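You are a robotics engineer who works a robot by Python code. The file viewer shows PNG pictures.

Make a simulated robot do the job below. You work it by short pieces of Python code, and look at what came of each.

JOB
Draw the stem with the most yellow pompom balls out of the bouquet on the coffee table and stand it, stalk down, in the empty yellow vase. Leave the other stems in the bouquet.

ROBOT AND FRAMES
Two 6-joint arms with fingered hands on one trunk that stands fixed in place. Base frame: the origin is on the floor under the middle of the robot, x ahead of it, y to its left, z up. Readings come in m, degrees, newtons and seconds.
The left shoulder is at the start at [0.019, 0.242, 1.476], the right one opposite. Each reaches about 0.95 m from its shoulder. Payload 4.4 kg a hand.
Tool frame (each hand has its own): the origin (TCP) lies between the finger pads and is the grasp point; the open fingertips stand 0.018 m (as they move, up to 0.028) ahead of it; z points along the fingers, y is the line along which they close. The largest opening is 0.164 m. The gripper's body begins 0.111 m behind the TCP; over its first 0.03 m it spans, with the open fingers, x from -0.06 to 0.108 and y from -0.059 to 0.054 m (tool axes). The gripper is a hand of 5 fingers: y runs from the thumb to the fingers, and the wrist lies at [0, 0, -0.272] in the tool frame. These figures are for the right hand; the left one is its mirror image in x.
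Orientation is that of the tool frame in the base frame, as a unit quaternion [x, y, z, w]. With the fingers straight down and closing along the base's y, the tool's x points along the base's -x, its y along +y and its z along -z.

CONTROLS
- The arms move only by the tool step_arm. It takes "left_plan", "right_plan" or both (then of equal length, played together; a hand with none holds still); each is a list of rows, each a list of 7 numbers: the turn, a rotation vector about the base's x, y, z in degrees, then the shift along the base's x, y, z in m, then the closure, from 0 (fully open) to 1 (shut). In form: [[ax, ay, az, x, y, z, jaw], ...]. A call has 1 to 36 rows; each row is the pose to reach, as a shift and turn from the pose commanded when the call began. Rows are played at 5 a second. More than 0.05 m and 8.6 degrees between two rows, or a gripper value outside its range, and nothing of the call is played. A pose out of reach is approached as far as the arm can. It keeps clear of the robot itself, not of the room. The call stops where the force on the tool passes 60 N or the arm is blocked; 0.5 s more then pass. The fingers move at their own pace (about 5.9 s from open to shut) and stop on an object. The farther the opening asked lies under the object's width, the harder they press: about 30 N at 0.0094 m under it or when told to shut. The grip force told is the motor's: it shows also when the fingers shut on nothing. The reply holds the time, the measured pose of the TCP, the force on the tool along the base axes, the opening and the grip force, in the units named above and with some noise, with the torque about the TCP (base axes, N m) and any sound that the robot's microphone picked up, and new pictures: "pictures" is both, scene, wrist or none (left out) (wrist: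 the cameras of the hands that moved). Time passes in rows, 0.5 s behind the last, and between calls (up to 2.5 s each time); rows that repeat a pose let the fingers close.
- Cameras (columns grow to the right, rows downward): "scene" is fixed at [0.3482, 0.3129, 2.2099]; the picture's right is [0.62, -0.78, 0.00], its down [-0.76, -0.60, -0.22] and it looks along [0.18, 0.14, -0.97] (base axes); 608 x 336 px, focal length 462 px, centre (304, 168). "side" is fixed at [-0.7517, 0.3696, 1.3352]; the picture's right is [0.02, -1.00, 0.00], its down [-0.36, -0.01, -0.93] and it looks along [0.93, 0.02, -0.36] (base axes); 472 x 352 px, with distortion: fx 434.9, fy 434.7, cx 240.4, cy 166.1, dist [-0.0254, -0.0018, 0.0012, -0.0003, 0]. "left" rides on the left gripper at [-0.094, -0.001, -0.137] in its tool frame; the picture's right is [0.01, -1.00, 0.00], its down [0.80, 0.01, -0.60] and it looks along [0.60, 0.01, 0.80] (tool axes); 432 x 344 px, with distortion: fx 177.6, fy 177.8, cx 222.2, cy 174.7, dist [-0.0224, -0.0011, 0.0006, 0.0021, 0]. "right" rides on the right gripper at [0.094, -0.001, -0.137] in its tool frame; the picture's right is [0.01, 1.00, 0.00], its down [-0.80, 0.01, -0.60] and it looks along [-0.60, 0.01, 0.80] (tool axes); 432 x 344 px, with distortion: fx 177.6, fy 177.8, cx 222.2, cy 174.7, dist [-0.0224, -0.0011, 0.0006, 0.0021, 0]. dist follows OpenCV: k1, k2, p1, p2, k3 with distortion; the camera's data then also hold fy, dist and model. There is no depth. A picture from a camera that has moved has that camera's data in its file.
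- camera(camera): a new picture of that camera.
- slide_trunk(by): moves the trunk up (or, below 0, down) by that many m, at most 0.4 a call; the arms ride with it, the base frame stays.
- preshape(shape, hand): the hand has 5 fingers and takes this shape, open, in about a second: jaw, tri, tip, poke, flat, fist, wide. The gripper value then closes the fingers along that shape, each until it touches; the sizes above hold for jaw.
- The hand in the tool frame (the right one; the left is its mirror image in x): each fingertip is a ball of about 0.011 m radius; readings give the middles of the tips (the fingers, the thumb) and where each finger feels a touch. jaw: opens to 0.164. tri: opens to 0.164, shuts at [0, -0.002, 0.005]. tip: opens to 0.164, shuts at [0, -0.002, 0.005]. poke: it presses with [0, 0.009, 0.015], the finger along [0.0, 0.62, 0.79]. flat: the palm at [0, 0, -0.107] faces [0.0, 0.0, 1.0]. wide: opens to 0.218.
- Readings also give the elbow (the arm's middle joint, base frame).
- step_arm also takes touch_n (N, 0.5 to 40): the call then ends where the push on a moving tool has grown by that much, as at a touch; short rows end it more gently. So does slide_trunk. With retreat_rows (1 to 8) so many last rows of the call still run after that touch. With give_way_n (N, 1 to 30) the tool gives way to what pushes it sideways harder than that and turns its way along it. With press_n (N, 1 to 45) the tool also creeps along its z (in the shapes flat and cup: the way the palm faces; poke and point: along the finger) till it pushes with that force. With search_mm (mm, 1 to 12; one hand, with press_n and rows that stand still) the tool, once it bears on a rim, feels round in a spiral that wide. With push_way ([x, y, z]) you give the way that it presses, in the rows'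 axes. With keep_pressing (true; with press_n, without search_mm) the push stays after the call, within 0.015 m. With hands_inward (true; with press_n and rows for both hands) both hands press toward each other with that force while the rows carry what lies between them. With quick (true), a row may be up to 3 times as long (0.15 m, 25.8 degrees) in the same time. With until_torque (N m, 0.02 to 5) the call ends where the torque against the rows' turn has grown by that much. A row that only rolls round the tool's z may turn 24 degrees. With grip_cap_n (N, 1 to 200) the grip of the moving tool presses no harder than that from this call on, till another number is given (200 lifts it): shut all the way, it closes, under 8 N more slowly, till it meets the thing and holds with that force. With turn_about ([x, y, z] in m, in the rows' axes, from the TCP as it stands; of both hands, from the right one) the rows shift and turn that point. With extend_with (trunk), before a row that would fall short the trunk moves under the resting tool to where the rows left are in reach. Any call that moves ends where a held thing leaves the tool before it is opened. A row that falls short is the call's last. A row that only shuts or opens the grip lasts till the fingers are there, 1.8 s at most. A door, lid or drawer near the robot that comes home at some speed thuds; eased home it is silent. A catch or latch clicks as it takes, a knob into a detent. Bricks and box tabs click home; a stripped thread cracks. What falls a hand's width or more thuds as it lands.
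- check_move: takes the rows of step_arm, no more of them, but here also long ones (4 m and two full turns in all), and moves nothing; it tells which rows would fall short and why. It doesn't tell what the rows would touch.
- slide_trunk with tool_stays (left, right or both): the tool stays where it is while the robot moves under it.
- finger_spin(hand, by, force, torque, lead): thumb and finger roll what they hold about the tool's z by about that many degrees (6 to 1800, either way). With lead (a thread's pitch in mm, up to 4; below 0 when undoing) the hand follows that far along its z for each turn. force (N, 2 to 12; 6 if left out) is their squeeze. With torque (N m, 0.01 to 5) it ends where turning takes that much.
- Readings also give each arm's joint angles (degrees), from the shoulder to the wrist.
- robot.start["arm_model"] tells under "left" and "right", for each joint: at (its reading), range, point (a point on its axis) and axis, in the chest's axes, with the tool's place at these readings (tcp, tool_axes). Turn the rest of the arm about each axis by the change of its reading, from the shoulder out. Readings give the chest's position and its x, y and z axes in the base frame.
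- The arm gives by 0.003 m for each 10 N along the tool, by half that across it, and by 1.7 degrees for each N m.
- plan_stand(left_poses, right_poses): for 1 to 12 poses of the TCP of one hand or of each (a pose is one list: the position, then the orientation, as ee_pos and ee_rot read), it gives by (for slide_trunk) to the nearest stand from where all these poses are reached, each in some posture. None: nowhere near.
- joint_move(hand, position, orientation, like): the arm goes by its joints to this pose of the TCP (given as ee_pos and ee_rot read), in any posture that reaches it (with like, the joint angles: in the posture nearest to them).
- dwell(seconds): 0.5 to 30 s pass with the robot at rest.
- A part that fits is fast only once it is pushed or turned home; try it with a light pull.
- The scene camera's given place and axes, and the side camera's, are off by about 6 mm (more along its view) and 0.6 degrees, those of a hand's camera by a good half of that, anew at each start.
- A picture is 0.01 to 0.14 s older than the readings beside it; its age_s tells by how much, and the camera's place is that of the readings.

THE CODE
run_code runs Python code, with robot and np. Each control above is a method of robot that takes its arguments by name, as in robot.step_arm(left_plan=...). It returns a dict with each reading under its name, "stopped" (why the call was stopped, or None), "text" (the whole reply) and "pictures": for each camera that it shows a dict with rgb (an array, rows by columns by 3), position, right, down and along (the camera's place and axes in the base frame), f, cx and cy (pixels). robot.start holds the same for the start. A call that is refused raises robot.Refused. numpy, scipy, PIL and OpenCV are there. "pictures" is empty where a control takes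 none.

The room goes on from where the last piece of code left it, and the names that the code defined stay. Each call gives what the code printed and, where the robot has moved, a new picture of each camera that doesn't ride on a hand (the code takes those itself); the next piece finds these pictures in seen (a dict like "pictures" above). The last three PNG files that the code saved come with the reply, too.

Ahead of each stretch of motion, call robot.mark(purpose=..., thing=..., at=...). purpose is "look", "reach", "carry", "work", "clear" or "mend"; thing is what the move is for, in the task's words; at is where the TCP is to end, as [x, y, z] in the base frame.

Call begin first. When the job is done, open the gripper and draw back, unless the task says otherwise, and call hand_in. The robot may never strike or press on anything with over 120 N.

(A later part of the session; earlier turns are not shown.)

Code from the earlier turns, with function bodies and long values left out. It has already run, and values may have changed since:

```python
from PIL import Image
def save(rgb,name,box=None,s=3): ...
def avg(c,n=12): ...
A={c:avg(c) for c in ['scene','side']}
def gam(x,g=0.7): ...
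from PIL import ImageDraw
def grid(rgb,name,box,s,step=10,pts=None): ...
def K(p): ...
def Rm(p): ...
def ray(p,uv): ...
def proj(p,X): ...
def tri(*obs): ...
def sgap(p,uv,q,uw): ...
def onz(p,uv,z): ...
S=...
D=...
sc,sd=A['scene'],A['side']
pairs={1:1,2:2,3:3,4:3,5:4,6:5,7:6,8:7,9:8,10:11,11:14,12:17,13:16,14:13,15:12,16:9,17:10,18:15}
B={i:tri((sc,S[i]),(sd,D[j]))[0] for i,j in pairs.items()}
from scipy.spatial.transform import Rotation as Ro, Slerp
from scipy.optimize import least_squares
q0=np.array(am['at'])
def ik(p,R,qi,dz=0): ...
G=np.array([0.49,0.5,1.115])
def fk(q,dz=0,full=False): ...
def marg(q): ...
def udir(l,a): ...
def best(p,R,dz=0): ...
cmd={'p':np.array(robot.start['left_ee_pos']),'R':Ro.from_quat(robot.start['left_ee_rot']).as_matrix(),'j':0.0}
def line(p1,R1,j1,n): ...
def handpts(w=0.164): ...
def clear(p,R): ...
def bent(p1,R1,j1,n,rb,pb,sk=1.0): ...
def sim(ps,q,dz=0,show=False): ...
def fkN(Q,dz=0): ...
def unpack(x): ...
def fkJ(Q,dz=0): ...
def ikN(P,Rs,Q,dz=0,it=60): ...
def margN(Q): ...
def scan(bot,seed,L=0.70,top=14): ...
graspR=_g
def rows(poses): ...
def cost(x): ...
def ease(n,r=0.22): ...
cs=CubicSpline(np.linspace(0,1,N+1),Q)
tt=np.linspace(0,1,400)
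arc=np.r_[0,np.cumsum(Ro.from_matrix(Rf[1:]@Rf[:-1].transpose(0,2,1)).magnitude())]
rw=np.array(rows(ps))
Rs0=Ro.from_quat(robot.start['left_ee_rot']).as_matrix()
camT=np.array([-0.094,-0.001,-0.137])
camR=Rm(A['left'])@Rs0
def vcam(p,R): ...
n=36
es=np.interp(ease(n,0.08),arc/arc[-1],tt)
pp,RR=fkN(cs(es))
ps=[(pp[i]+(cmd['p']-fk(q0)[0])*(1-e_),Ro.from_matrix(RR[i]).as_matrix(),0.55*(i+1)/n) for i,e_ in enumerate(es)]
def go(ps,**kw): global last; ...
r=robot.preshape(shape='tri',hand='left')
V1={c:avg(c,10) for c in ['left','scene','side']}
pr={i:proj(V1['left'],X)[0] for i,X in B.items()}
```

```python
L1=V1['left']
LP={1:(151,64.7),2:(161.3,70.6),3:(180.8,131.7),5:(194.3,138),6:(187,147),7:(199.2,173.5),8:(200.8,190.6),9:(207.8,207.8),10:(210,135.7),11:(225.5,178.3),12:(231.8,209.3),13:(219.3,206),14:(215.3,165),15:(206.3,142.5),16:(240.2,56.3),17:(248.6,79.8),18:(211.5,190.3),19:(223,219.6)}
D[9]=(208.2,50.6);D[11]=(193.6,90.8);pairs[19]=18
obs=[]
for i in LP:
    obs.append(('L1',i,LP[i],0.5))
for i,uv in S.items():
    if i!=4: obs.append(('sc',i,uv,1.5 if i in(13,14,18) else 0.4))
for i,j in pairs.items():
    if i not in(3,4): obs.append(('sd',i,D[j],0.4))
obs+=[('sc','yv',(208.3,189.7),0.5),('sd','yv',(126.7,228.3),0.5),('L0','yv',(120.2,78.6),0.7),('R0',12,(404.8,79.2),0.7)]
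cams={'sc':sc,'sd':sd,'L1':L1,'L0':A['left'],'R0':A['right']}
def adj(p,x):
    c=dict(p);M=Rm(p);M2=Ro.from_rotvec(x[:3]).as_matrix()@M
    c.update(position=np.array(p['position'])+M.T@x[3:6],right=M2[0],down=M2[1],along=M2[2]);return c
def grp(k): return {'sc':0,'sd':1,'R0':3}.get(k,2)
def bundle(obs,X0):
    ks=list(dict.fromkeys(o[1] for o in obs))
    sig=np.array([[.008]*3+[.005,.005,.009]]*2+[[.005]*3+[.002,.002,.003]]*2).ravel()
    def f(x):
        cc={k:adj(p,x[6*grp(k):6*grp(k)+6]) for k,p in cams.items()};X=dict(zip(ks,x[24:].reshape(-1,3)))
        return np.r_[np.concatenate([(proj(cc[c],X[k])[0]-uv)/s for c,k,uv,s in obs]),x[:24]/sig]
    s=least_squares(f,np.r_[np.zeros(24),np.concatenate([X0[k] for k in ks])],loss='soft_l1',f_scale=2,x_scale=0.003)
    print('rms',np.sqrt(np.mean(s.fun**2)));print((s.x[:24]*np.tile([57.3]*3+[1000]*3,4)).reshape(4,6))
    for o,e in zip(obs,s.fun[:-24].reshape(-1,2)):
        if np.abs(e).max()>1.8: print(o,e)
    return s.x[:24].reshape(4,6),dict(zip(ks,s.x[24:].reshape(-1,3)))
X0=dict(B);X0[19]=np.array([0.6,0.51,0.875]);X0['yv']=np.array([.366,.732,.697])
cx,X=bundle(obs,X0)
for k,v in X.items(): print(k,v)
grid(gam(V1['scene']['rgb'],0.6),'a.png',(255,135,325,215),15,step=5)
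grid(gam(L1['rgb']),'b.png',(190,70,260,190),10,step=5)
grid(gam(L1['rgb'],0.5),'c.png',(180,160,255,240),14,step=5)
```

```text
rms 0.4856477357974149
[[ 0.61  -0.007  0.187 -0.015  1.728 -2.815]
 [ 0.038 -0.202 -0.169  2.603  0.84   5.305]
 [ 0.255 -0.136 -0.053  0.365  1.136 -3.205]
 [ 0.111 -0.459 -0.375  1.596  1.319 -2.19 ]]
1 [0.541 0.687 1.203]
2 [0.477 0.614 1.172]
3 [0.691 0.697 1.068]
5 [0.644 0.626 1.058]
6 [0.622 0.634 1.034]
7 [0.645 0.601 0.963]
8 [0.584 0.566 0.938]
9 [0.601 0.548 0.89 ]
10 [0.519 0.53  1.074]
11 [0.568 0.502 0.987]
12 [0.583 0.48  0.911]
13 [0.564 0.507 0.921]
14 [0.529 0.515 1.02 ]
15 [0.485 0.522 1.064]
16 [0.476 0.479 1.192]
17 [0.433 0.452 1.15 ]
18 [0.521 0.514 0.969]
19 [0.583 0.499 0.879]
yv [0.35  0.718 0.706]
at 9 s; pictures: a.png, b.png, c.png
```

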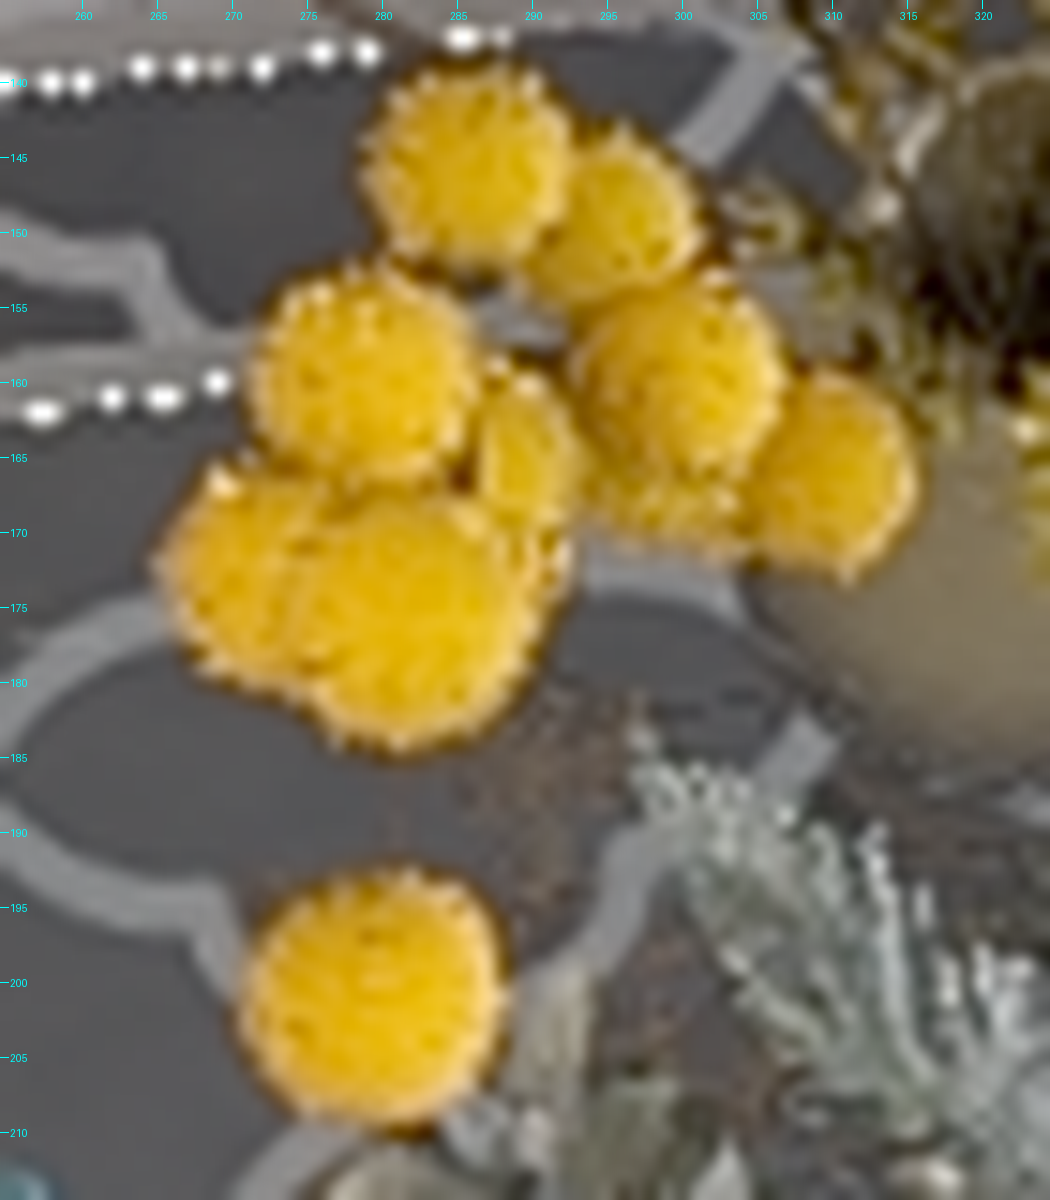

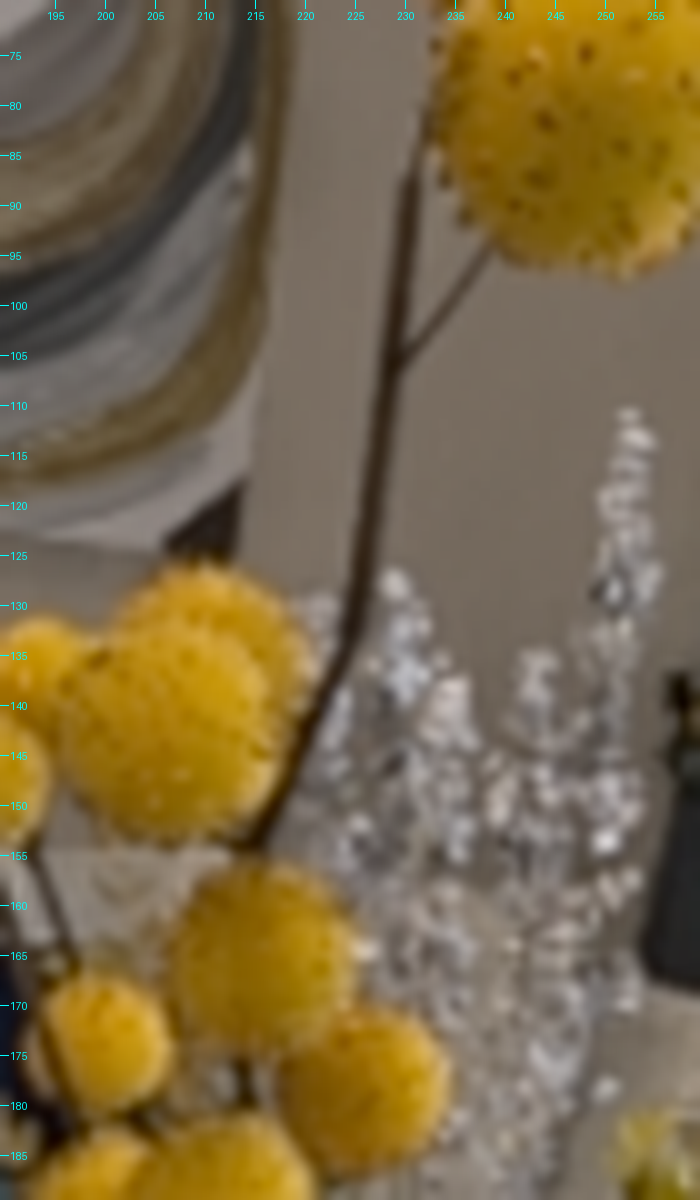

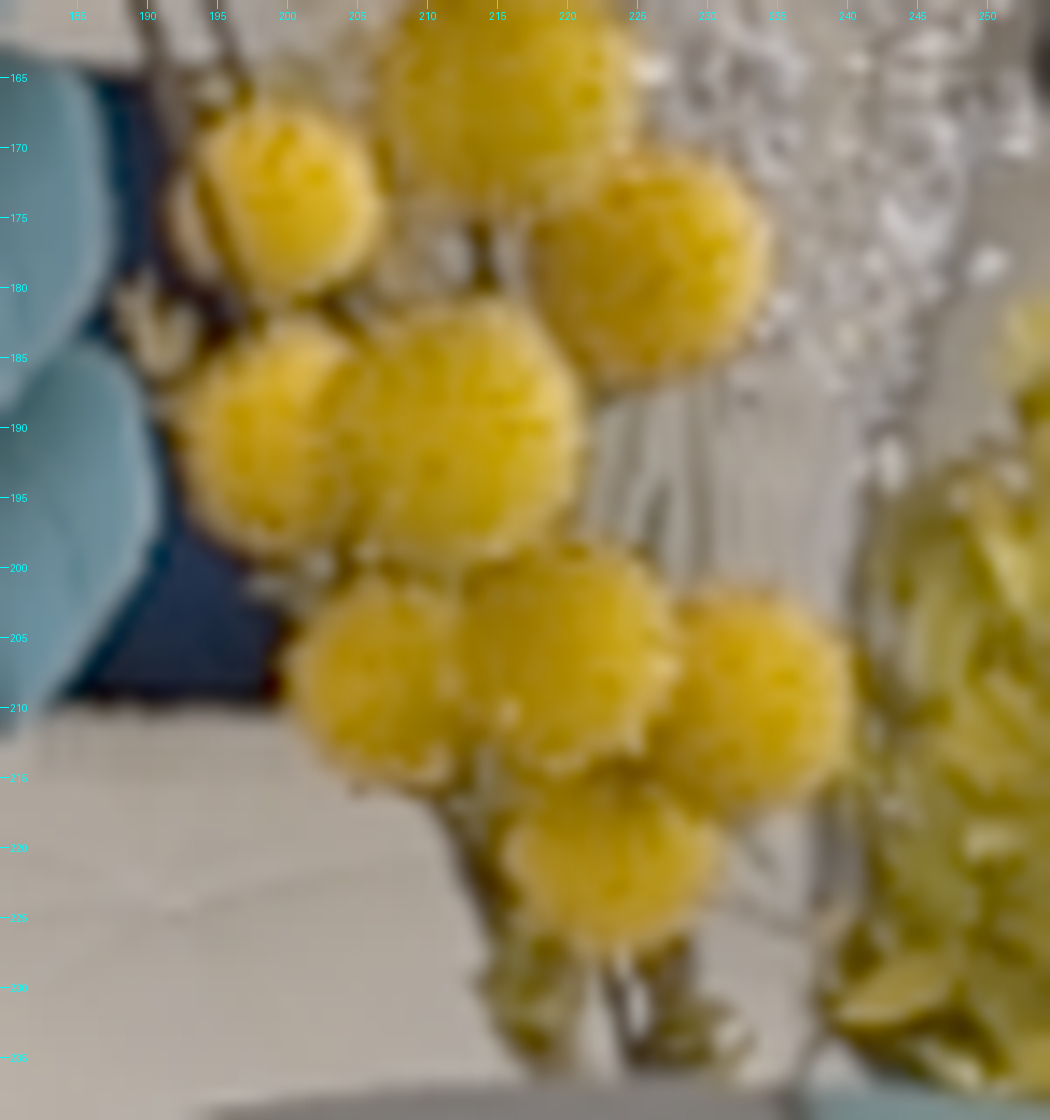

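```python
SC,SD,C1=adj(sc,cx[0]),adj(sd,cx[1]),adj(L1,cx[2])
for nm,uv in [('top',(230.4,87)),('twig',(228.6,106.5)),('kink',(224.6,133.5)),('low',(214.6,154.5)),('l2',(214,178)),('l3',(223.5,231))]:
    o,d=ray(C1,uv);print(nm)
    for t in (np.arange(0.27,0.35,0.01) if nm in('top','twig','kink') else np.arange(0.32,0.42,0.02) if nm!='l3' else np.arange(0.46,0.58,0.02)):
        Y=o+t*d;print('  ',round(t,2),Y,proj(SC,Y)[0].round(1),proj(SD,Y)[0].round(1))
def ridge(img,v,u0,w=4):
    g=img[v,:,:].mean(1);i=int(round(u0));seg=g[i-w:i+w+1];k=i-w+np.argmin(seg)
    seg=g[k-3:k+4];bg=np.linspace(seg[0],seg[-1],7);dd=np.clip(bg-seg,0,None);return k-3+(dd*np.arange(7)).sum()/dd.sum(),dd.sum()/max(dd.max(),1)
for v in range(88,134,4): print(v,np.round(ridge(L1['rgb'],v,230.4-(v-87)*0.12),2))
for v in range(60,92,3): print(v,np.round(ridge(V1['side']['rgb'],v,206-(v-60)*0.1,2),2))
grid(gam(sd['rgb'],0.6),'a.png',(180,45,235,135),14,step=5)
```

```text
top
   0.27 [0.454 0.481 1.146] [275.7 186.2] [207.3  68.9]
   0.28 [0.463 0.484 1.148] [277.2 182.2] [206.5  67.6]
   0.29 [0.473 0.487 1.15 ] [278.6 178.2] [205.8  66.3]
   0.3 [0.482 0.49  1.152] [280.1 174.2] [205.  65.]
   0.31 [0.491 0.493 1.155] [281.6 170.2] [204.2  63.7]
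   0.32 [0.501 0.496 1.157] [283.  166.2] [203.5  62.5]
   0.33 [0.51  0.499 1.159] [284.5 162.2] [202.7  61.2]
   0.34 [0.519 0.502 1.161] [286.  158.2] [202.  60.]
twig
   0.27 [0.458 0.481 1.121] [277.3 186.5] [207.6  77.7]
   0.28 [0.468 0.484 1.122] [278.8 182.6] [206.8  76.7]
   0.29 [0.477 0.487 1.124] [280.3 178.7] [206.   75.7]
   0.3 [0.487 0.49  1.125] [281.8 174.8] [205.3  74.6]
   0.31 [0.496 0.493 1.126] [283.3 170.9] [204.5  73.6]
   0.32 [0.506 0.496 1.127] [284.8 167.1] [203.8  72.6]
   0.33 [0.515 0.499 1.129] [286.3 163.2] [203.1  71.6]
   0.34 [0.525 0.502 1.13 ] [287.8 159.3] [202.3  70.7]
kink
   0.27 [0.46  0.483 1.083] [278.2 188.2] [207.5  91.2]
   0.28 [0.47  0.486 1.083] [279.7 184.5] [206.7  90.6]
   0.29 [0.479 0.489 1.083] [281.1 180.8] [206.   89.9]
   0.3 [0.489 0.492 1.083] [282.6 177.2] [205.2  89.3]
   0.31 [0.498 0.495 1.083] [284.  173.5] [204.5  88.7]
   0.32 [0.508 0.498 1.082] [285.5 169.9] [203.8  88.1]
   0.33 [0.517 0.501 1.082] [286.9 166.2] [203.   87.5]
   0.34 [0.527 0.504 1.082] [288.4 162.6] [202.3  86.9]
low
   0.32 [0.501 0.509 1.044] [280.9 172.4] [200.  101.7]
   0.34 [0.52  0.516 1.041] [283.4 165.5] [198.4 101.1]
   0.36 [0.538 0.523 1.039] [286.  158.7] [196.9 100.6]
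   0.38 [0.557 0.53  1.036] [288.4 152. ] [195.4 100.1]
   0.4 [0.575 0.537 1.033] [290.9 145.3] [193.9  99.6]
l2
   0.32 [0.494 0.503 1.003] [282.  178.9] [202.4 115.9]
   0.34 [0.513 0.509 0.998] [284.5 172.6] [201. 116.]
   0.36 [0.531 0.516 0.992] [286.9 166.4] [199.5 116.2]
   0.38 [0.549 0.522 0.987] [289.4 160.3] [198.1 116.3]
   0.4 [0.567 0.529 0.982] [291.8 154.2] [196.8 116.4]
l3
   0.46 [0.585 0.494 0.848] [305.5 167.4] [209.5 154.7]
   0.48 [0.602 0.498 0.838] [307.8 163.1] [208.8 156. ]
   0.5 [0.618 0.502 0.828] [310.1 159. ] [208.1 157.2]
   0.52 [0.635 0.506 0.817] [312.3 154.9] [207.4 158.3]
   0.54 [0.651 0.511 0.807] [314.5 150.9] [206.7 159.5]
   0.56 [0.668 0.515 0.796] [316.7 147. ] [206.1 160.6]
88 [230.4    2.07]
92 [230.23   2.49]
96 [229.77   2.52]
100 [229.33   2.63]
104 [229.13   3.01]
108 [228.39   2.54]
112 [227.83   2.61]
116 [227.26   2.66]
120 [226.71   2.66]
124 [226.2    2.62]
128 [225.91   3.2 ]
132 [224.84   3.28]
60 [207.16   3.01]
63 [206.28   3.06]
66 [206.26   3.25]
69 [205.44   1.78]
72 [205.39   2.95]
75 [205.   1.]
78 [204.52   1.93]
81 [204.23   2.31]
84 [204.52   2.16]
87 [203.42   1.93]
90 [202.7    3.24]
at 9 s; pictures: a.png
```

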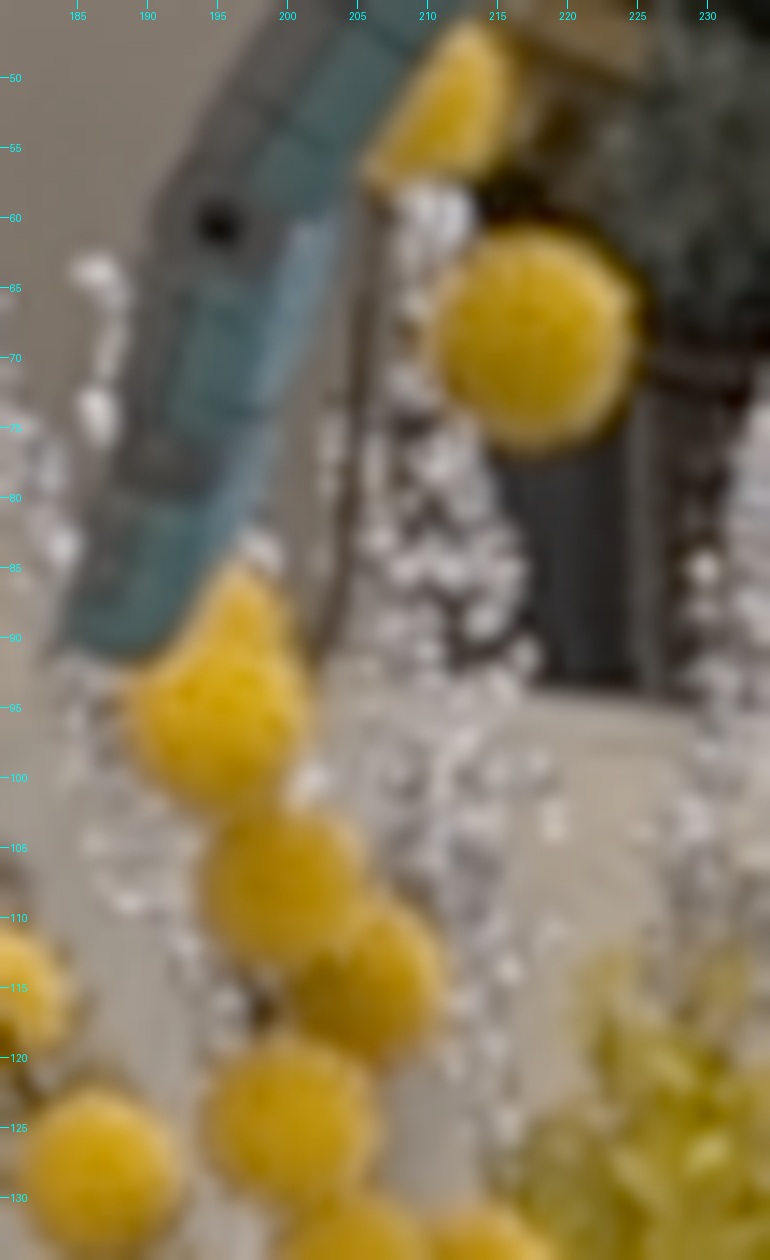

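```python
CT=adj(vcam(np.zeros(3),np.eye(3)),cx[2]);CT0=vcam(np.zeros(3),np.eye(3))
def onx(c,uv,x):
    o,d=ray(c,uv);return o+d*(x-o[0])/d[0]
for c in (CT,CT0):
    print('PIP pin',onx(c,(83.5,139.5),-0.055),'DIP',[onx(c,uv,x) for uv,x in [((143,131),-.043),((152,163),-.014),((160,189),.014),((166,209),.043)]],'MCP',onx(c,(103,247),-.043))
    print('thumb MP',onx(c,(337,193),-.016),'IP',onx(c,(290,175),0),'tip',onx(c,(276,162),0))
tips=np.array(last['left_fingertips'])
grid(gam(L1['rgb']),'a.png',(30,90,380,290),4,pts=list(proj(CT,tips))+list(proj(CT0,tips)))
pT=np.array(last['left_ee_pos']);RT=Ro.from_quat(last['left_ee_rot']).as_matrix()
RT=Rm(L1).T@camR;pT=L1['position']-RT@camT;print(pT,cmd['p'])
grid(gam(V1['scene']['rgb'],0.55),'b.png',(210,190,310,300),10,pts=list(proj(SC,tips@RT.T+pT)))
```

```text
PIP pin [-0.055  0.073 -0.055] DIP [array([-0.043,  0.058, -0.016]), array([-0.014,  0.059, -0.015]), array([ 0.014,  0.058, -0.017]), array([ 0.043,  0.059, -0.015])] MCP [-0.043  0.038 -0.109]
thumb MP [-0.016 -0.075 -0.056] IP [ 0.    -0.06  -0.015] tip [ 0.    -0.053  0.006]
PIP pin [-0.055  0.073 -0.053] DIP [array([-0.043,  0.058, -0.014]), array([-0.014,  0.059, -0.012]), array([ 0.014,  0.058, -0.013]), array([ 0.043,  0.059, -0.012])] MCP [-0.043  0.038 -0.106]
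thumb MP [-0.016 -0.073 -0.053] IP [ 0.    -0.059 -0.012] tip [ 0.    -0.052  0.009]
[0.362 0.45  1.055] [0.362 0.448 1.057]
at 9 s; pictures: a.png, b.png
```

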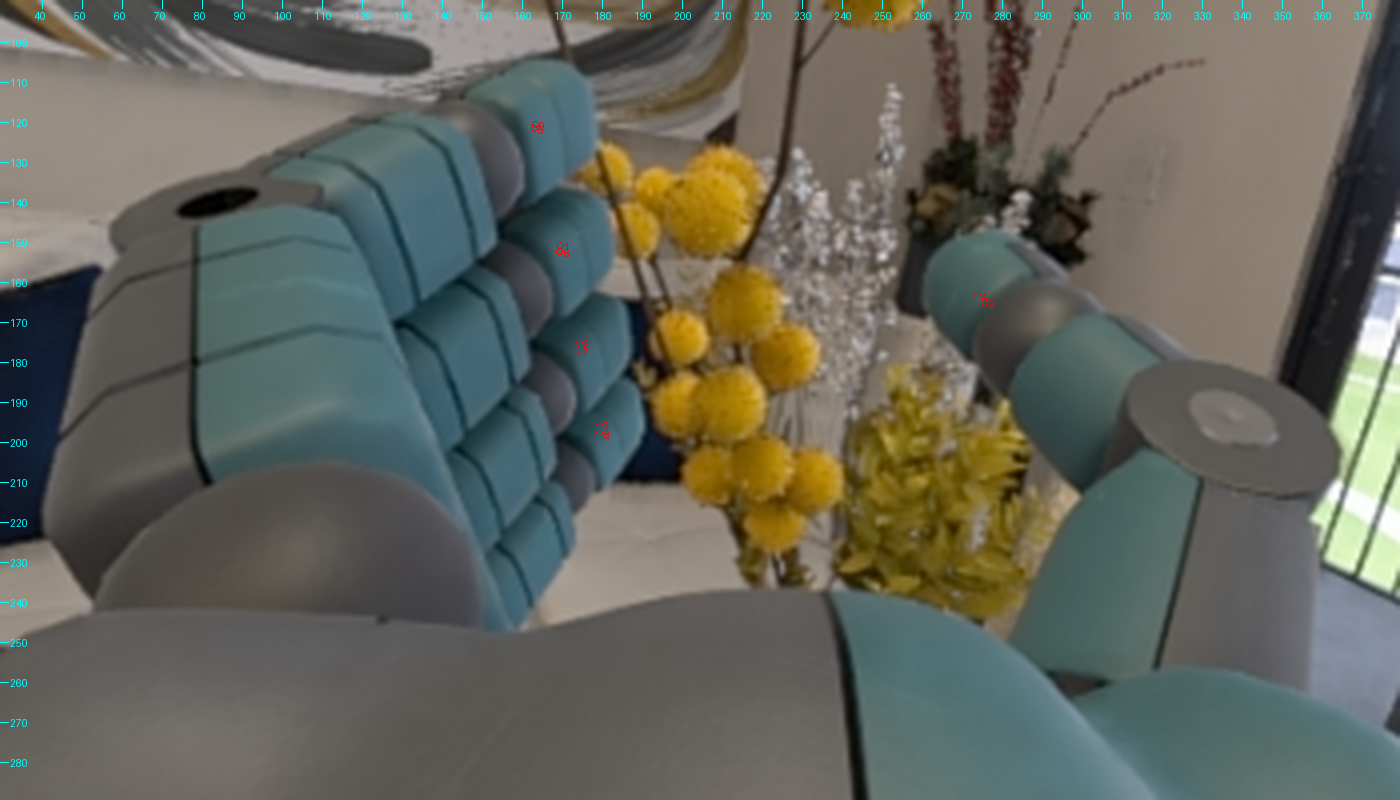

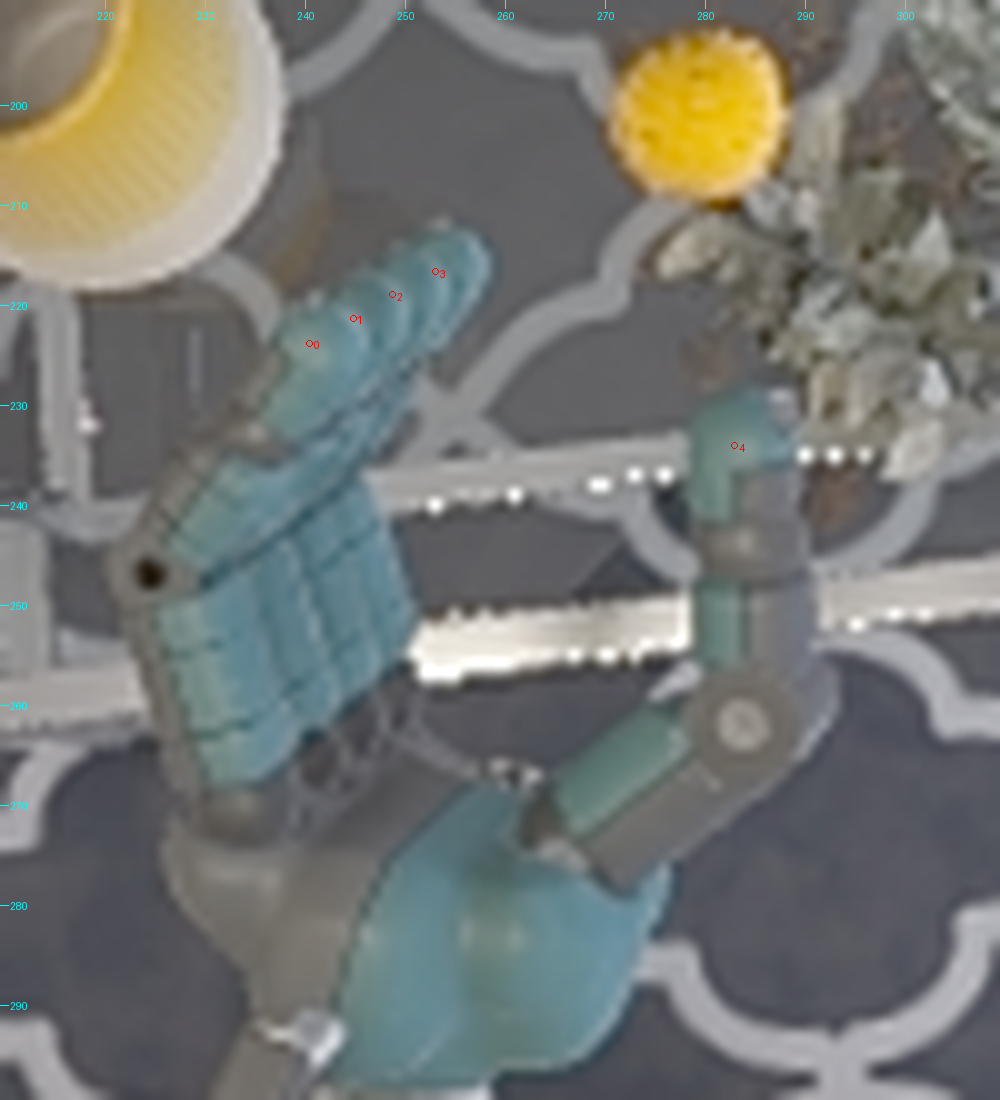

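```python
def segs(w):
    f=w/0.074;o=[]
    pip=np.array([0.049+0.024*f,-0.046-0.009*f]);tip=np.array([0.011+w/2,0.007])
    for x in (-.043,-.014,.014,.043):
        o+=[([x,*tip],[x,*pip],0.012),([x,*pip],[x,0.038,-0.109],0.014)]
    mp=np.array([-0.055-0.02*f,-0.047-0.009*f])
    o+=[([0,-0.014-w/2,0.003],[0,*mp],0.014),([0,*mp],[0,-0.03,-0.109],0.016)]
    return o
def sd_(P,a,b):
    a=np.array(a);b=np.array(b);t=np.clip((P-a)@(b-a)/((b-a)@(b-a)),0,1);return np.linalg.norm(P-a-t[:,None]*(b-a),axis=1)
def ballclr(p,R,w,ks=(10,15,16,17,14)):
    P=(np.array([X[k] for k in ks])-p)@R
    return np.min([sd_(P,a,b)-r-0.019 for a,b,r in segs(w)],0)
Kk=np.array([0.512,0.4995,1.082]);Tp=np.array([0.477,0.488,1.151])
us=(Tp-Kk)/np.linalg.norm(Tp-Kk);print(us,np.linalg.norm(Tp-Kk))
def gpose(sv,az,pitch):
    R=graspR(us,az)@Ro.from_rotvec([0,np.radians(pitch),0]).as_matrix()
    return Kk+sv*us-0.005*R[:,2],R
for pitch in (-10,0,10,20,30):
  print('pitch',pitch)
  for az in range(-20,121,20):
    print(az,[ (int(sv*1000),int(1000*min(ballclr(*gpose(sv,az,pitch),w).min() for w in(0.004,0.02,0.04)))) for sv in (0.02,0.03,0.04,0.05,0.06,0.07)])
```

```text
[-0.447 -0.147  0.882] 0.07821924315665547
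pitch -10
-20 [(20, -20), (30, -28), (40, -21), (50, -11), (60, -1), (70, -5)]
0 [(20, -22), (30, -28), (40, -19), (50, -11), (60, -5), (70, -2)]
20 [(20, -22), (30, -25), (40, -25), (50, -20), (60, -11), (70, -1)]
40 [(20, -20), (30, -21), (40, -30), (50, -20), (60, -10), (70, 0)]
60 [(20, -18), (30, -23), (40, -27), (50, -18), (60, -8), (70, -5)]
80 [(20, -14), (30, -22), (40, -22), (50, -15), (60, -22), (70, -22)]
100 [(20, -9), (30, -14), (40, -14), (50, -17), (60, -27), (70, -24)]
120 [(20, -1), (30, -5), (40, -5), (50, -11), (60, -15), (70, -13)]
pitch 0
-20 [(20, -22), (30, -28), (40, -19), (50, -9), (60, -7), (70, -11)]
0 [(20, -22), (30, -27), (40, -18), (50, -12), (60, -4), (70, -8)]
20 [(20, -18), (30, -24), (40, -27), (50, -17), (60, -7), (70, -5)]
40 [(20, -17), (30, -24), (40, -26), (50, -16), (60, -7), (70, -2)]
60 [(20, -17), (30, -22), (40, -24), (50, -16), (60, -6), (70, -1)]
80 [(20, -13), (30, -17), (40, -18), (50, -16), (60, -19), (70, -15)]
100 [(20, -4), (30, -6), (40, -11), (50, -21), (60, -27), (70, -20)]
120 [(20, 4), (30, 0), (40, -7), (50, -15), (60, -18), (70, -14)]
pitch 10
-20 [(20, -22), (30, -26), (40, -18), (50, -8), (60, -11), (70, -16)]
0 [(20, -19), (30, -22), (40, -19), (50, -11), (60, -7), (70, -12)]
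20 [(20, -18), (30, -27), (40, -23), (50, -13), (60, -4), (70, -8)]
40 [(20, -16), (30, -26), (40, -25), (50, -15), (60, -5), (70, -4)]
60 [(20, -16), (30, -20), (40, -21), (50, -14), (60, -5), (70, -1)]
80 [(20, -12), (30, -11), (40, -11), (50, -14), (60, -13), (70, -13)]
100 [(20, -2), (30, -7), (40, -17), (50, -26), (60, -25), (70, -17)]
120 [(20, 6), (30, -3), (40, -12), (50, -20), (60, -21), (70, -15)]
pitch 20
-20 [(20, -21), (30, -22), (40, -15), (50, -6), (60, -10), (70, -18)]
0 [(20, -21), (30, -25), (40, -18), (50, -9), (60, -7), (70, -13)]
20 [(20, -21), (30, -29), (40, -21), (50, -12), (60, -3), (70, -8)]
40 [(20, -17), (30, -25), (40, -23), (50, -14), (60, -4), (70, -3)]
60 [(20, -15), (30, -16), (40, -16), (50, -10), (60, -1), (70, 0)]
80 [(20, -10), (30, -12), (40, -14), (50, -12), (60, -10), (70, -14)]
100 [(20, -7), (30, -15), (40, -23), (50, -27), (60, -18), (70, -23)]
120 [(20, 0), (30, -8), (40, -18), (50, -25), (60, -22), (70, -15)]
pitch 30
-20 [(20, -16), (30, -16), (40, -12), (50, -5), (60, -9), (70, -18)]
0 [(20, -26), (30, -25), (40, -16), (50, -8), (60, -8), (70, -13)]
20 [(20, -22), (30, -27), (40, -21), (50, -11), (60, -2), (70, -5)]
40 [(20, -17), (30, -22), (40, -19), (50, -10), (60, -1), (70, 0)]
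60 [(20, -14), (30, -11), (40, -9), (50, -3), (60, 0), (70, 3)]
80 [(20, -16), (30, -16), (40, -13), (50, -12), (60, -14), (70, -12)]
100 [(20, -17), (30, -25), (40, -26), (50, -19), (60, -21), (70, -30)]
120 [(20, -8), (30, -15), (40, -23), (50, -29), (60, -20), (70, -19)]
at 9 s; pictures: none, as the robot has not moved
```

```python
# ball radius
hsv=L1['rgb'];yel=(hsv[...,0]-hsv[...,2])
for k,v,u0 in [(17,80,248),(16,55,240)]:
    row=yel[v];m=row>70;a=u0;b=u0
    while m[a]:a-=1
    while m[b]:b+=1
    d1=ray(C1,(a+.5,v))[1];d2=ray(C1,(b-.5,v))[1];print(k,a,b,np.sin(np.arccos(d1@d2)/2)*np.linalg.norm(X[k]-C1['position']))
for pitch in (5,12,20):
  for az in (35,45,55,62,68):
    for sv in (0.058,0.064,0.07):
        p,R=gpose(sv,az,pitch)
        print(pitch,az,sv,(1000*np.min([ballclr(p,R,w,(10,15,16,17)) for w in(0.004,0.015,0.03,0.045,0.06)],0)).round(0),(1000*ballclr(p,R,0.004,(10,15,16,17))).round(0))
```

```text
17 234 266 0.018472062347308776
16 227 254 0.018335438821079776
5 35 0.058 [ 4. -8. -0. 18.] [ 5. -6. -0. 18.]
5 35 0.064 [ 9. -2. -3. 19.] [10. -0. -3. 19.]
5 35 0.07 [15.  4. -5. 15.] [16.  6. -5. 15.]
5 45 0.058 [ 6. -9.  1. 12.] [ 7. -4.  1. 12.]
5 45 0.064 [11. -3. -2. 12.] [12.  2. -2. 12.]
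5 45 0.07 [16.  3. -3. 13.] [17.  7. -3. 13.]
5 55 0.058 [ 8. -9.  2.  4.] [ 8. -1.  2.  4.]
5 55 0.064 [13. -3. -1.  5.] [13.  4. -1.  5.]
5 55 0.07 [18.  3. -2.  6.] [18.  9. -2.  6.]
5 62 0.058 [ 9. -9.  3. -1.] [ 9.  1.  3. -1.]
5 62 0.064 [14. -3.  0. -0.] [14.  5.  0. -0.]
5 62 0.07 [19.  3. -1.  1.] [19. 10. -1.  1.]
5 68 0.058 [10. -8.  3. -6.] [10.  2.  3. -6.]
5 68 0.064 [14. -3.  1. -5.] [14.  6.  1. -5.]
5 68 0.07 [19.  3. -1. -3.] [19. 11. -1. -3.]
12 35 0.058 [ 8. -7. -1. 19.] [ 9. -3. -1. 19.]
12 35 0.064 [13. -1. -4. 16.] [13.  3. -4. 16.]
12 35 0.07 [18.  5. -5. 13.] [18.  8. -5. 13.]
12 45 0.058 [10. -8.  1. 15.] [10. -1.  1. 15.]
12 45 0.064 [14. -2. -2. 15.] [15.  4. -2. 15.]
12 45 0.07 [19.  4. -4. 13.] [20. 10. -4. 13.]
12 55 0.058 [12. -8.  2.  7.] [12.  2.  2.  7.]
12 55 0.064 [16. -3. -0.  8.] [16.  6. -0.  8.]
12 55 0.07 [21.  3. -2.  6.] [21. 11. -2.  6.]
12 62 0.058 [13. -8.  3.  2.] [13.  3.  3.  2.]
12 62 0.064 [17. -2.  1.  3.] [17.  8.  1.  3.]
12 62 0.07 [22.  4. -1.  1.] [22. 12. -1.  1.]
12 68 0.058 [14. -6.  4. -3.] [14.  5.  4. -3.]
12 68 0.064 [18. -1.  2. -1.] [18.  9.  2. -1.]
12 68 0.07 [23.  5.  0. -4.] [23. 13.  0. -4.]
20 35 0.058 [13. -7.  1. 13.] [13.  0.  1. 13.]
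20 35 0.064 [17. -1. -3. 11.] [18.  6. -3. 11.]
20 35 0.07 [22.  5. -5.  9.] [23. 11. -5.  9.]
20 45 0.058 [15. -7.  2. 14.] [15.  3.  2. 14.]
20 45 0.064 [19. -1. -1. 14.] [20.  7. -1. 14.]
20 45 0.07 [24.  5. -3. 14.] [24. 12. -3. 14.]
20 55 0.058 [17. -6.  4.  7.] [17.  5.  4.  7.]
20 55 0.064 [21. -0.  1.  6.] [21.  9.  1.  6.]
20 55 0.07 [26.  6. -1.  6.] [26. 14. -1.  6.]
20 62 0.058 [18. -4.  5.  1.] [18.  6.  5.  1.]
20 62 0.064 [22.  1.  3.  0.] [22. 10.  3.  0.]
20 62 0.07 [27.  7.  1.  0.] [27. 15.  1.  0.]
20 68 0.058 [19. -2.  6. -3.] [19.  8.  6. -3.]
20 68 0.064 [23.  3.  4. -4.] [23. 12.  4. -4.]
20 68 0.07 [28.  8.  2. -4.] [28. 16.  2. -4.]
at 9 s; pictures: none, as the robot has not moved
```

```python
pg,Rg=gpose(0.062,55,12);print(pg,Rg)
qn=np.array(last['left_joint angles'])
qg,e=ik(pg,Rg,qn);print(qg,e)
for off in ([0,0,-0.11],[0.03,0,-0.11],[0.03,0.015,-0.10],[0.015,0.0,-0.085],[0,0,-0.05],[0,0,0]):
    p=pg+Rg@off;c=vcam(p,Rg)
    print(off,p,ik(p,Rg,qn)[0].round(0),'kink,top,17,16',proj(c,np.array([Kk,Tp,X[17],X[16]])).round(0).tolist(),round(177*0.0185/((X[17]-c['position'])@c['along'])),ballclr(p,Rg,0.07))
bv=tri((SC,(325.5,150)),(SD,(213.5,171.5)))[0];print('bouquet rim',bv)
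yv=X['yv']
def circ(c,r,n=24): return np.array([[c[0]+r*np.cos(a),c[1]+r*np.sin(a),c[2]] for a in np.linspace(0,2*np.pi,n,endpoint=False)])
def ov(cam,rgb,name,box,s,curves):
    im=Image.fromarray(np.clip(gam(rgb),0,255).astype(np.uint8)).crop(box);im=im.resize((int(im.width*s),int(im.height*s)),Image.LANCZOS);d=ImageDraw.Draw(im)
    for cu in curves:
        for u_,v_ in proj(cam,cu):
            x_=(u_-box[0]+.5)*s;y_=(v_-box[1]+.5)*s;d.ellipse([x_-1.5,y_-1.5,x_+1.5,y_+1.5],fill=(255,0,0))
    im.save(name)
cur=[circ(yv,0.046),circ([*yv[:2],0.50],0.07),circ([*yv[:2],0.46],0.05),circ(bv,0.04),circ([*bv[:2],0.51],0.07),circ([*bv[:2],0.46],0.05)]
ov(SD,sd['rgb'],'a.png',(95,140,255,325),6,cur);ov(SC,V1['scene']['rgb'],'b.png',(180,120,360,240),7,cur)
```

```text
[0.481 0.487 1.136] [[ 0.328 -0.722  0.609]
 [-0.013  0.641  0.767]
 [-0.945 -0.259  0.201]]
[-8.045  6.537  0.    94.025 80.044 51.489 29.059] 1.763179194671404e-14
[0, 0, -0.11] [0.414 0.402 1.114] [-19. -10.   0.  99.  58.  48.  38.] kink,top,17,16 [[223.0, 155.0], [223.0, 113.0], [214.0, 116.0], [235.0, 81.0]] 17 [0.121 0.09  0.091 0.033 0.126]
[0.03, 0, -0.11] [0.424 0.402 1.085] [-16.  -9.   0.  92.  57.  52.  42.] kink,top,17,16 [[223.0, 139.0], [222.0, 89.0], [213.0, 87.0], [235.0, 53.0]] 19 [0.119 0.087 0.098 0.033 0.113]
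[0.03, 0.015, -0.1] [0.419 0.419 1.083] [-16.  -6.   0.  92.  59.  52.  43.] kink,top,17,16 [[233.0, 141.0], [234.0, 91.0], [228.0, 88.0], [249.0, 53.0]] 19 [0.113 0.079 0.098 0.036 0.108]
[0.015, 0.0, -0.085] [0.434 0.421 1.104] [-15.  -6.   0.  95.  63.  51.  38.] kink,top,17,16 [[223.0, 154.0], [222.0, 107.0], [212.0, 109.0], [236.0, 70.0]] 20 [0.095 0.062 0.074 0.014 0.098]
[0, 0, -0.05] [0.451 0.448 1.126] [-13.  -1.   0.  97.  71.  50.  32.] kink,top,17,16 [[223.0, 176.0], [223.0, 130.0], [211.0, 141.0], [238.0, 91.0]] 22 [0.065 0.032 0.046 0.01  0.082]
[0, 0, 0] [0.481 0.487 1.136] [-8.  7.  0. 94. 80. 51. 29.] kink,top,17,16 [[223.0, 200.0], [223.0, 152.0], [207.0, 178.0], [242.0, 106.0]] 31 [ 0.024 -0.004  0.032  0.023  0.059]
bouquet rim [0.689 0.492 0.747]
at 9 s; pictures: a.png, b.png
```

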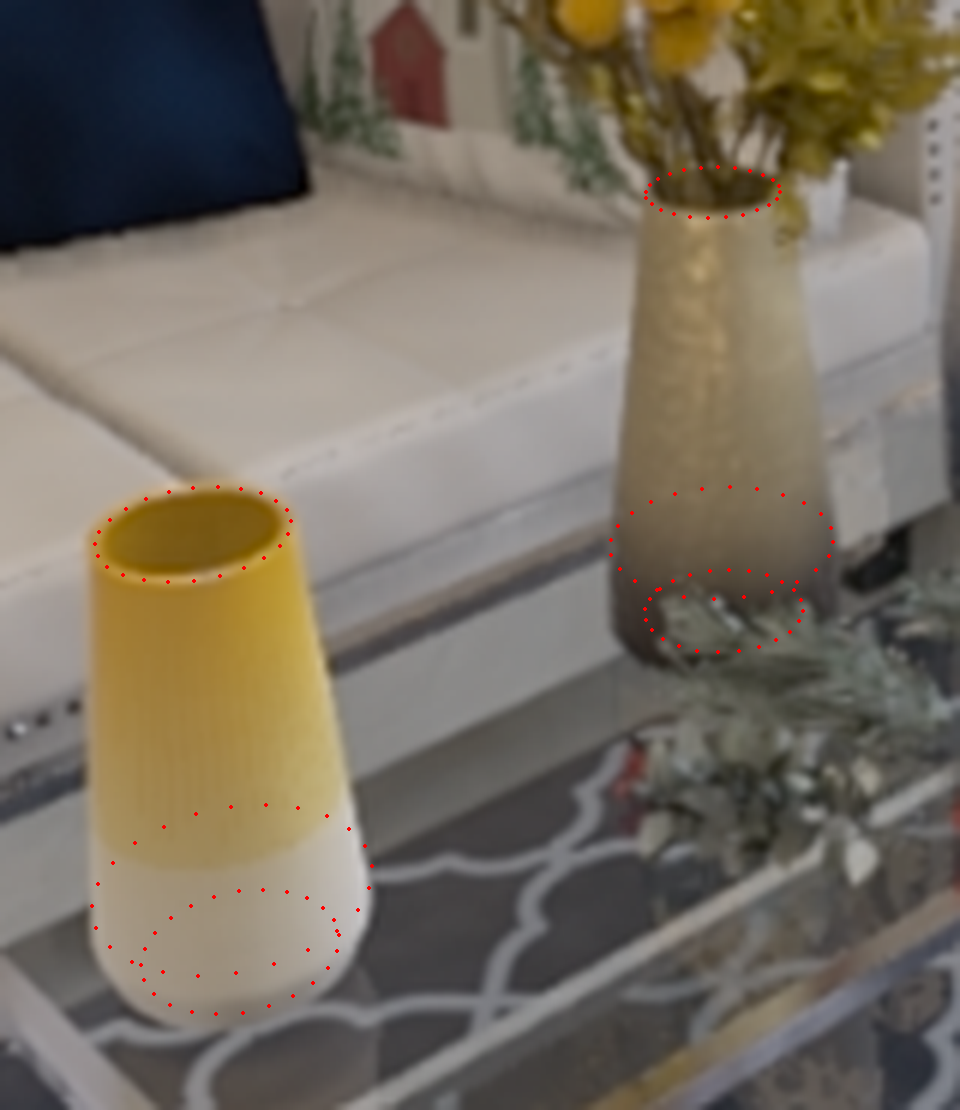

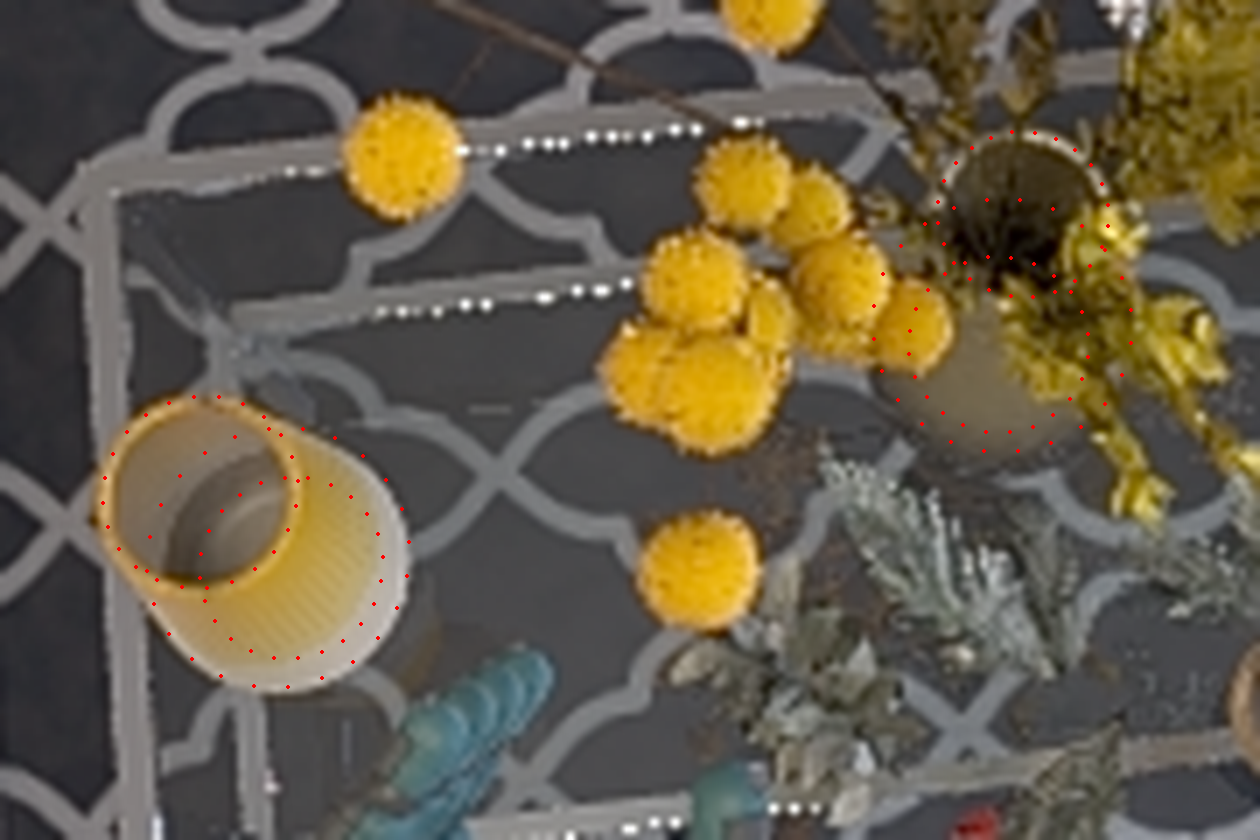

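```python
p2=pg+Rg@[0.028,0.004,-0.10]
ps=line(p2,Rg,0.60,8)
print([round(ballclr(p,R,0.164*(1-j)).min(),3) for p,R,j in ps])
ck=robot.check_move(left_plan=rows(ps+[(pg,Rg,0.8)]))['text'];print(ck)
if ck.startswith('every') and min(ballclr(p,R,0.164*(1-j)).min() for p,R,j in ps)>0.015:
    go(ps)
    L2=avg('left',10)
    C2=adj(L2,cx[2])
    grid(gam(L2['rgb']),'a.png',(150,20,330,250),6,pts={**{k:proj(C2,v)[0] for k,v in X.items()},'K':proj(C2,Kk)[0],'T':proj(C2,Tp)[0]})
```

```text
[np.float64(0.076), np.float64(0.069), np.float64(0.062), np.float64(0.057), np.float64(0.048), np.float64(0.038), np.float64(0.03), np.float64(0.026)]
every row is in reach
left fingertips at the last pose, as now bent (base frame): [[0.437, 0.525, 1.162], [0.446, 0.525, 1.134], [0.456, 0.524, 1.108], [0.465, 0.524, 1.081], [0.521, 0.458, 1.147]]
time: 11.4
left_ee_pos: [0.4275, 0.4133, 1.0868]
left_ee_rot: [-0.348, 0.526, 0.243, 0.737]
left_contact_force: [-0.9, -0.1, -0.9]
left_wrist_torque: [0.02, 0.02, -0.03]
left_grip_width: 0.0654
left_finger_force: 0.1
left_shape: tri
left_fingertips: [[-0.043, 0.0435, 0.0073], [-0.0142, 0.0441, 0.0079], [0.0143, 0.044, 0.0069], [0.043, 0.0447, 0.0064], [-0.0004, -0.0479, 0.0029]]
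left_joint angles: [-15.0, -6.4, 0.0, 90.8, 59.3, 52.7, 41.8]
left_elbow: [-0.0417, 0.1997, 1.1289]
left joints allow a turn about the tool's z of: [210.0, -130.0]
trunk travel left (down, up): [-0.728, 0.014]
chest position: [-0.0115, -0.0301, 1.4778]
chest axes: [[1.0, -0.0002, 0.0076], [0.0, 0.9998, 0.0196], [-0.0076, -0.0196, 0.9998]]
at 11 s; pictures: scene, side, a.png
```

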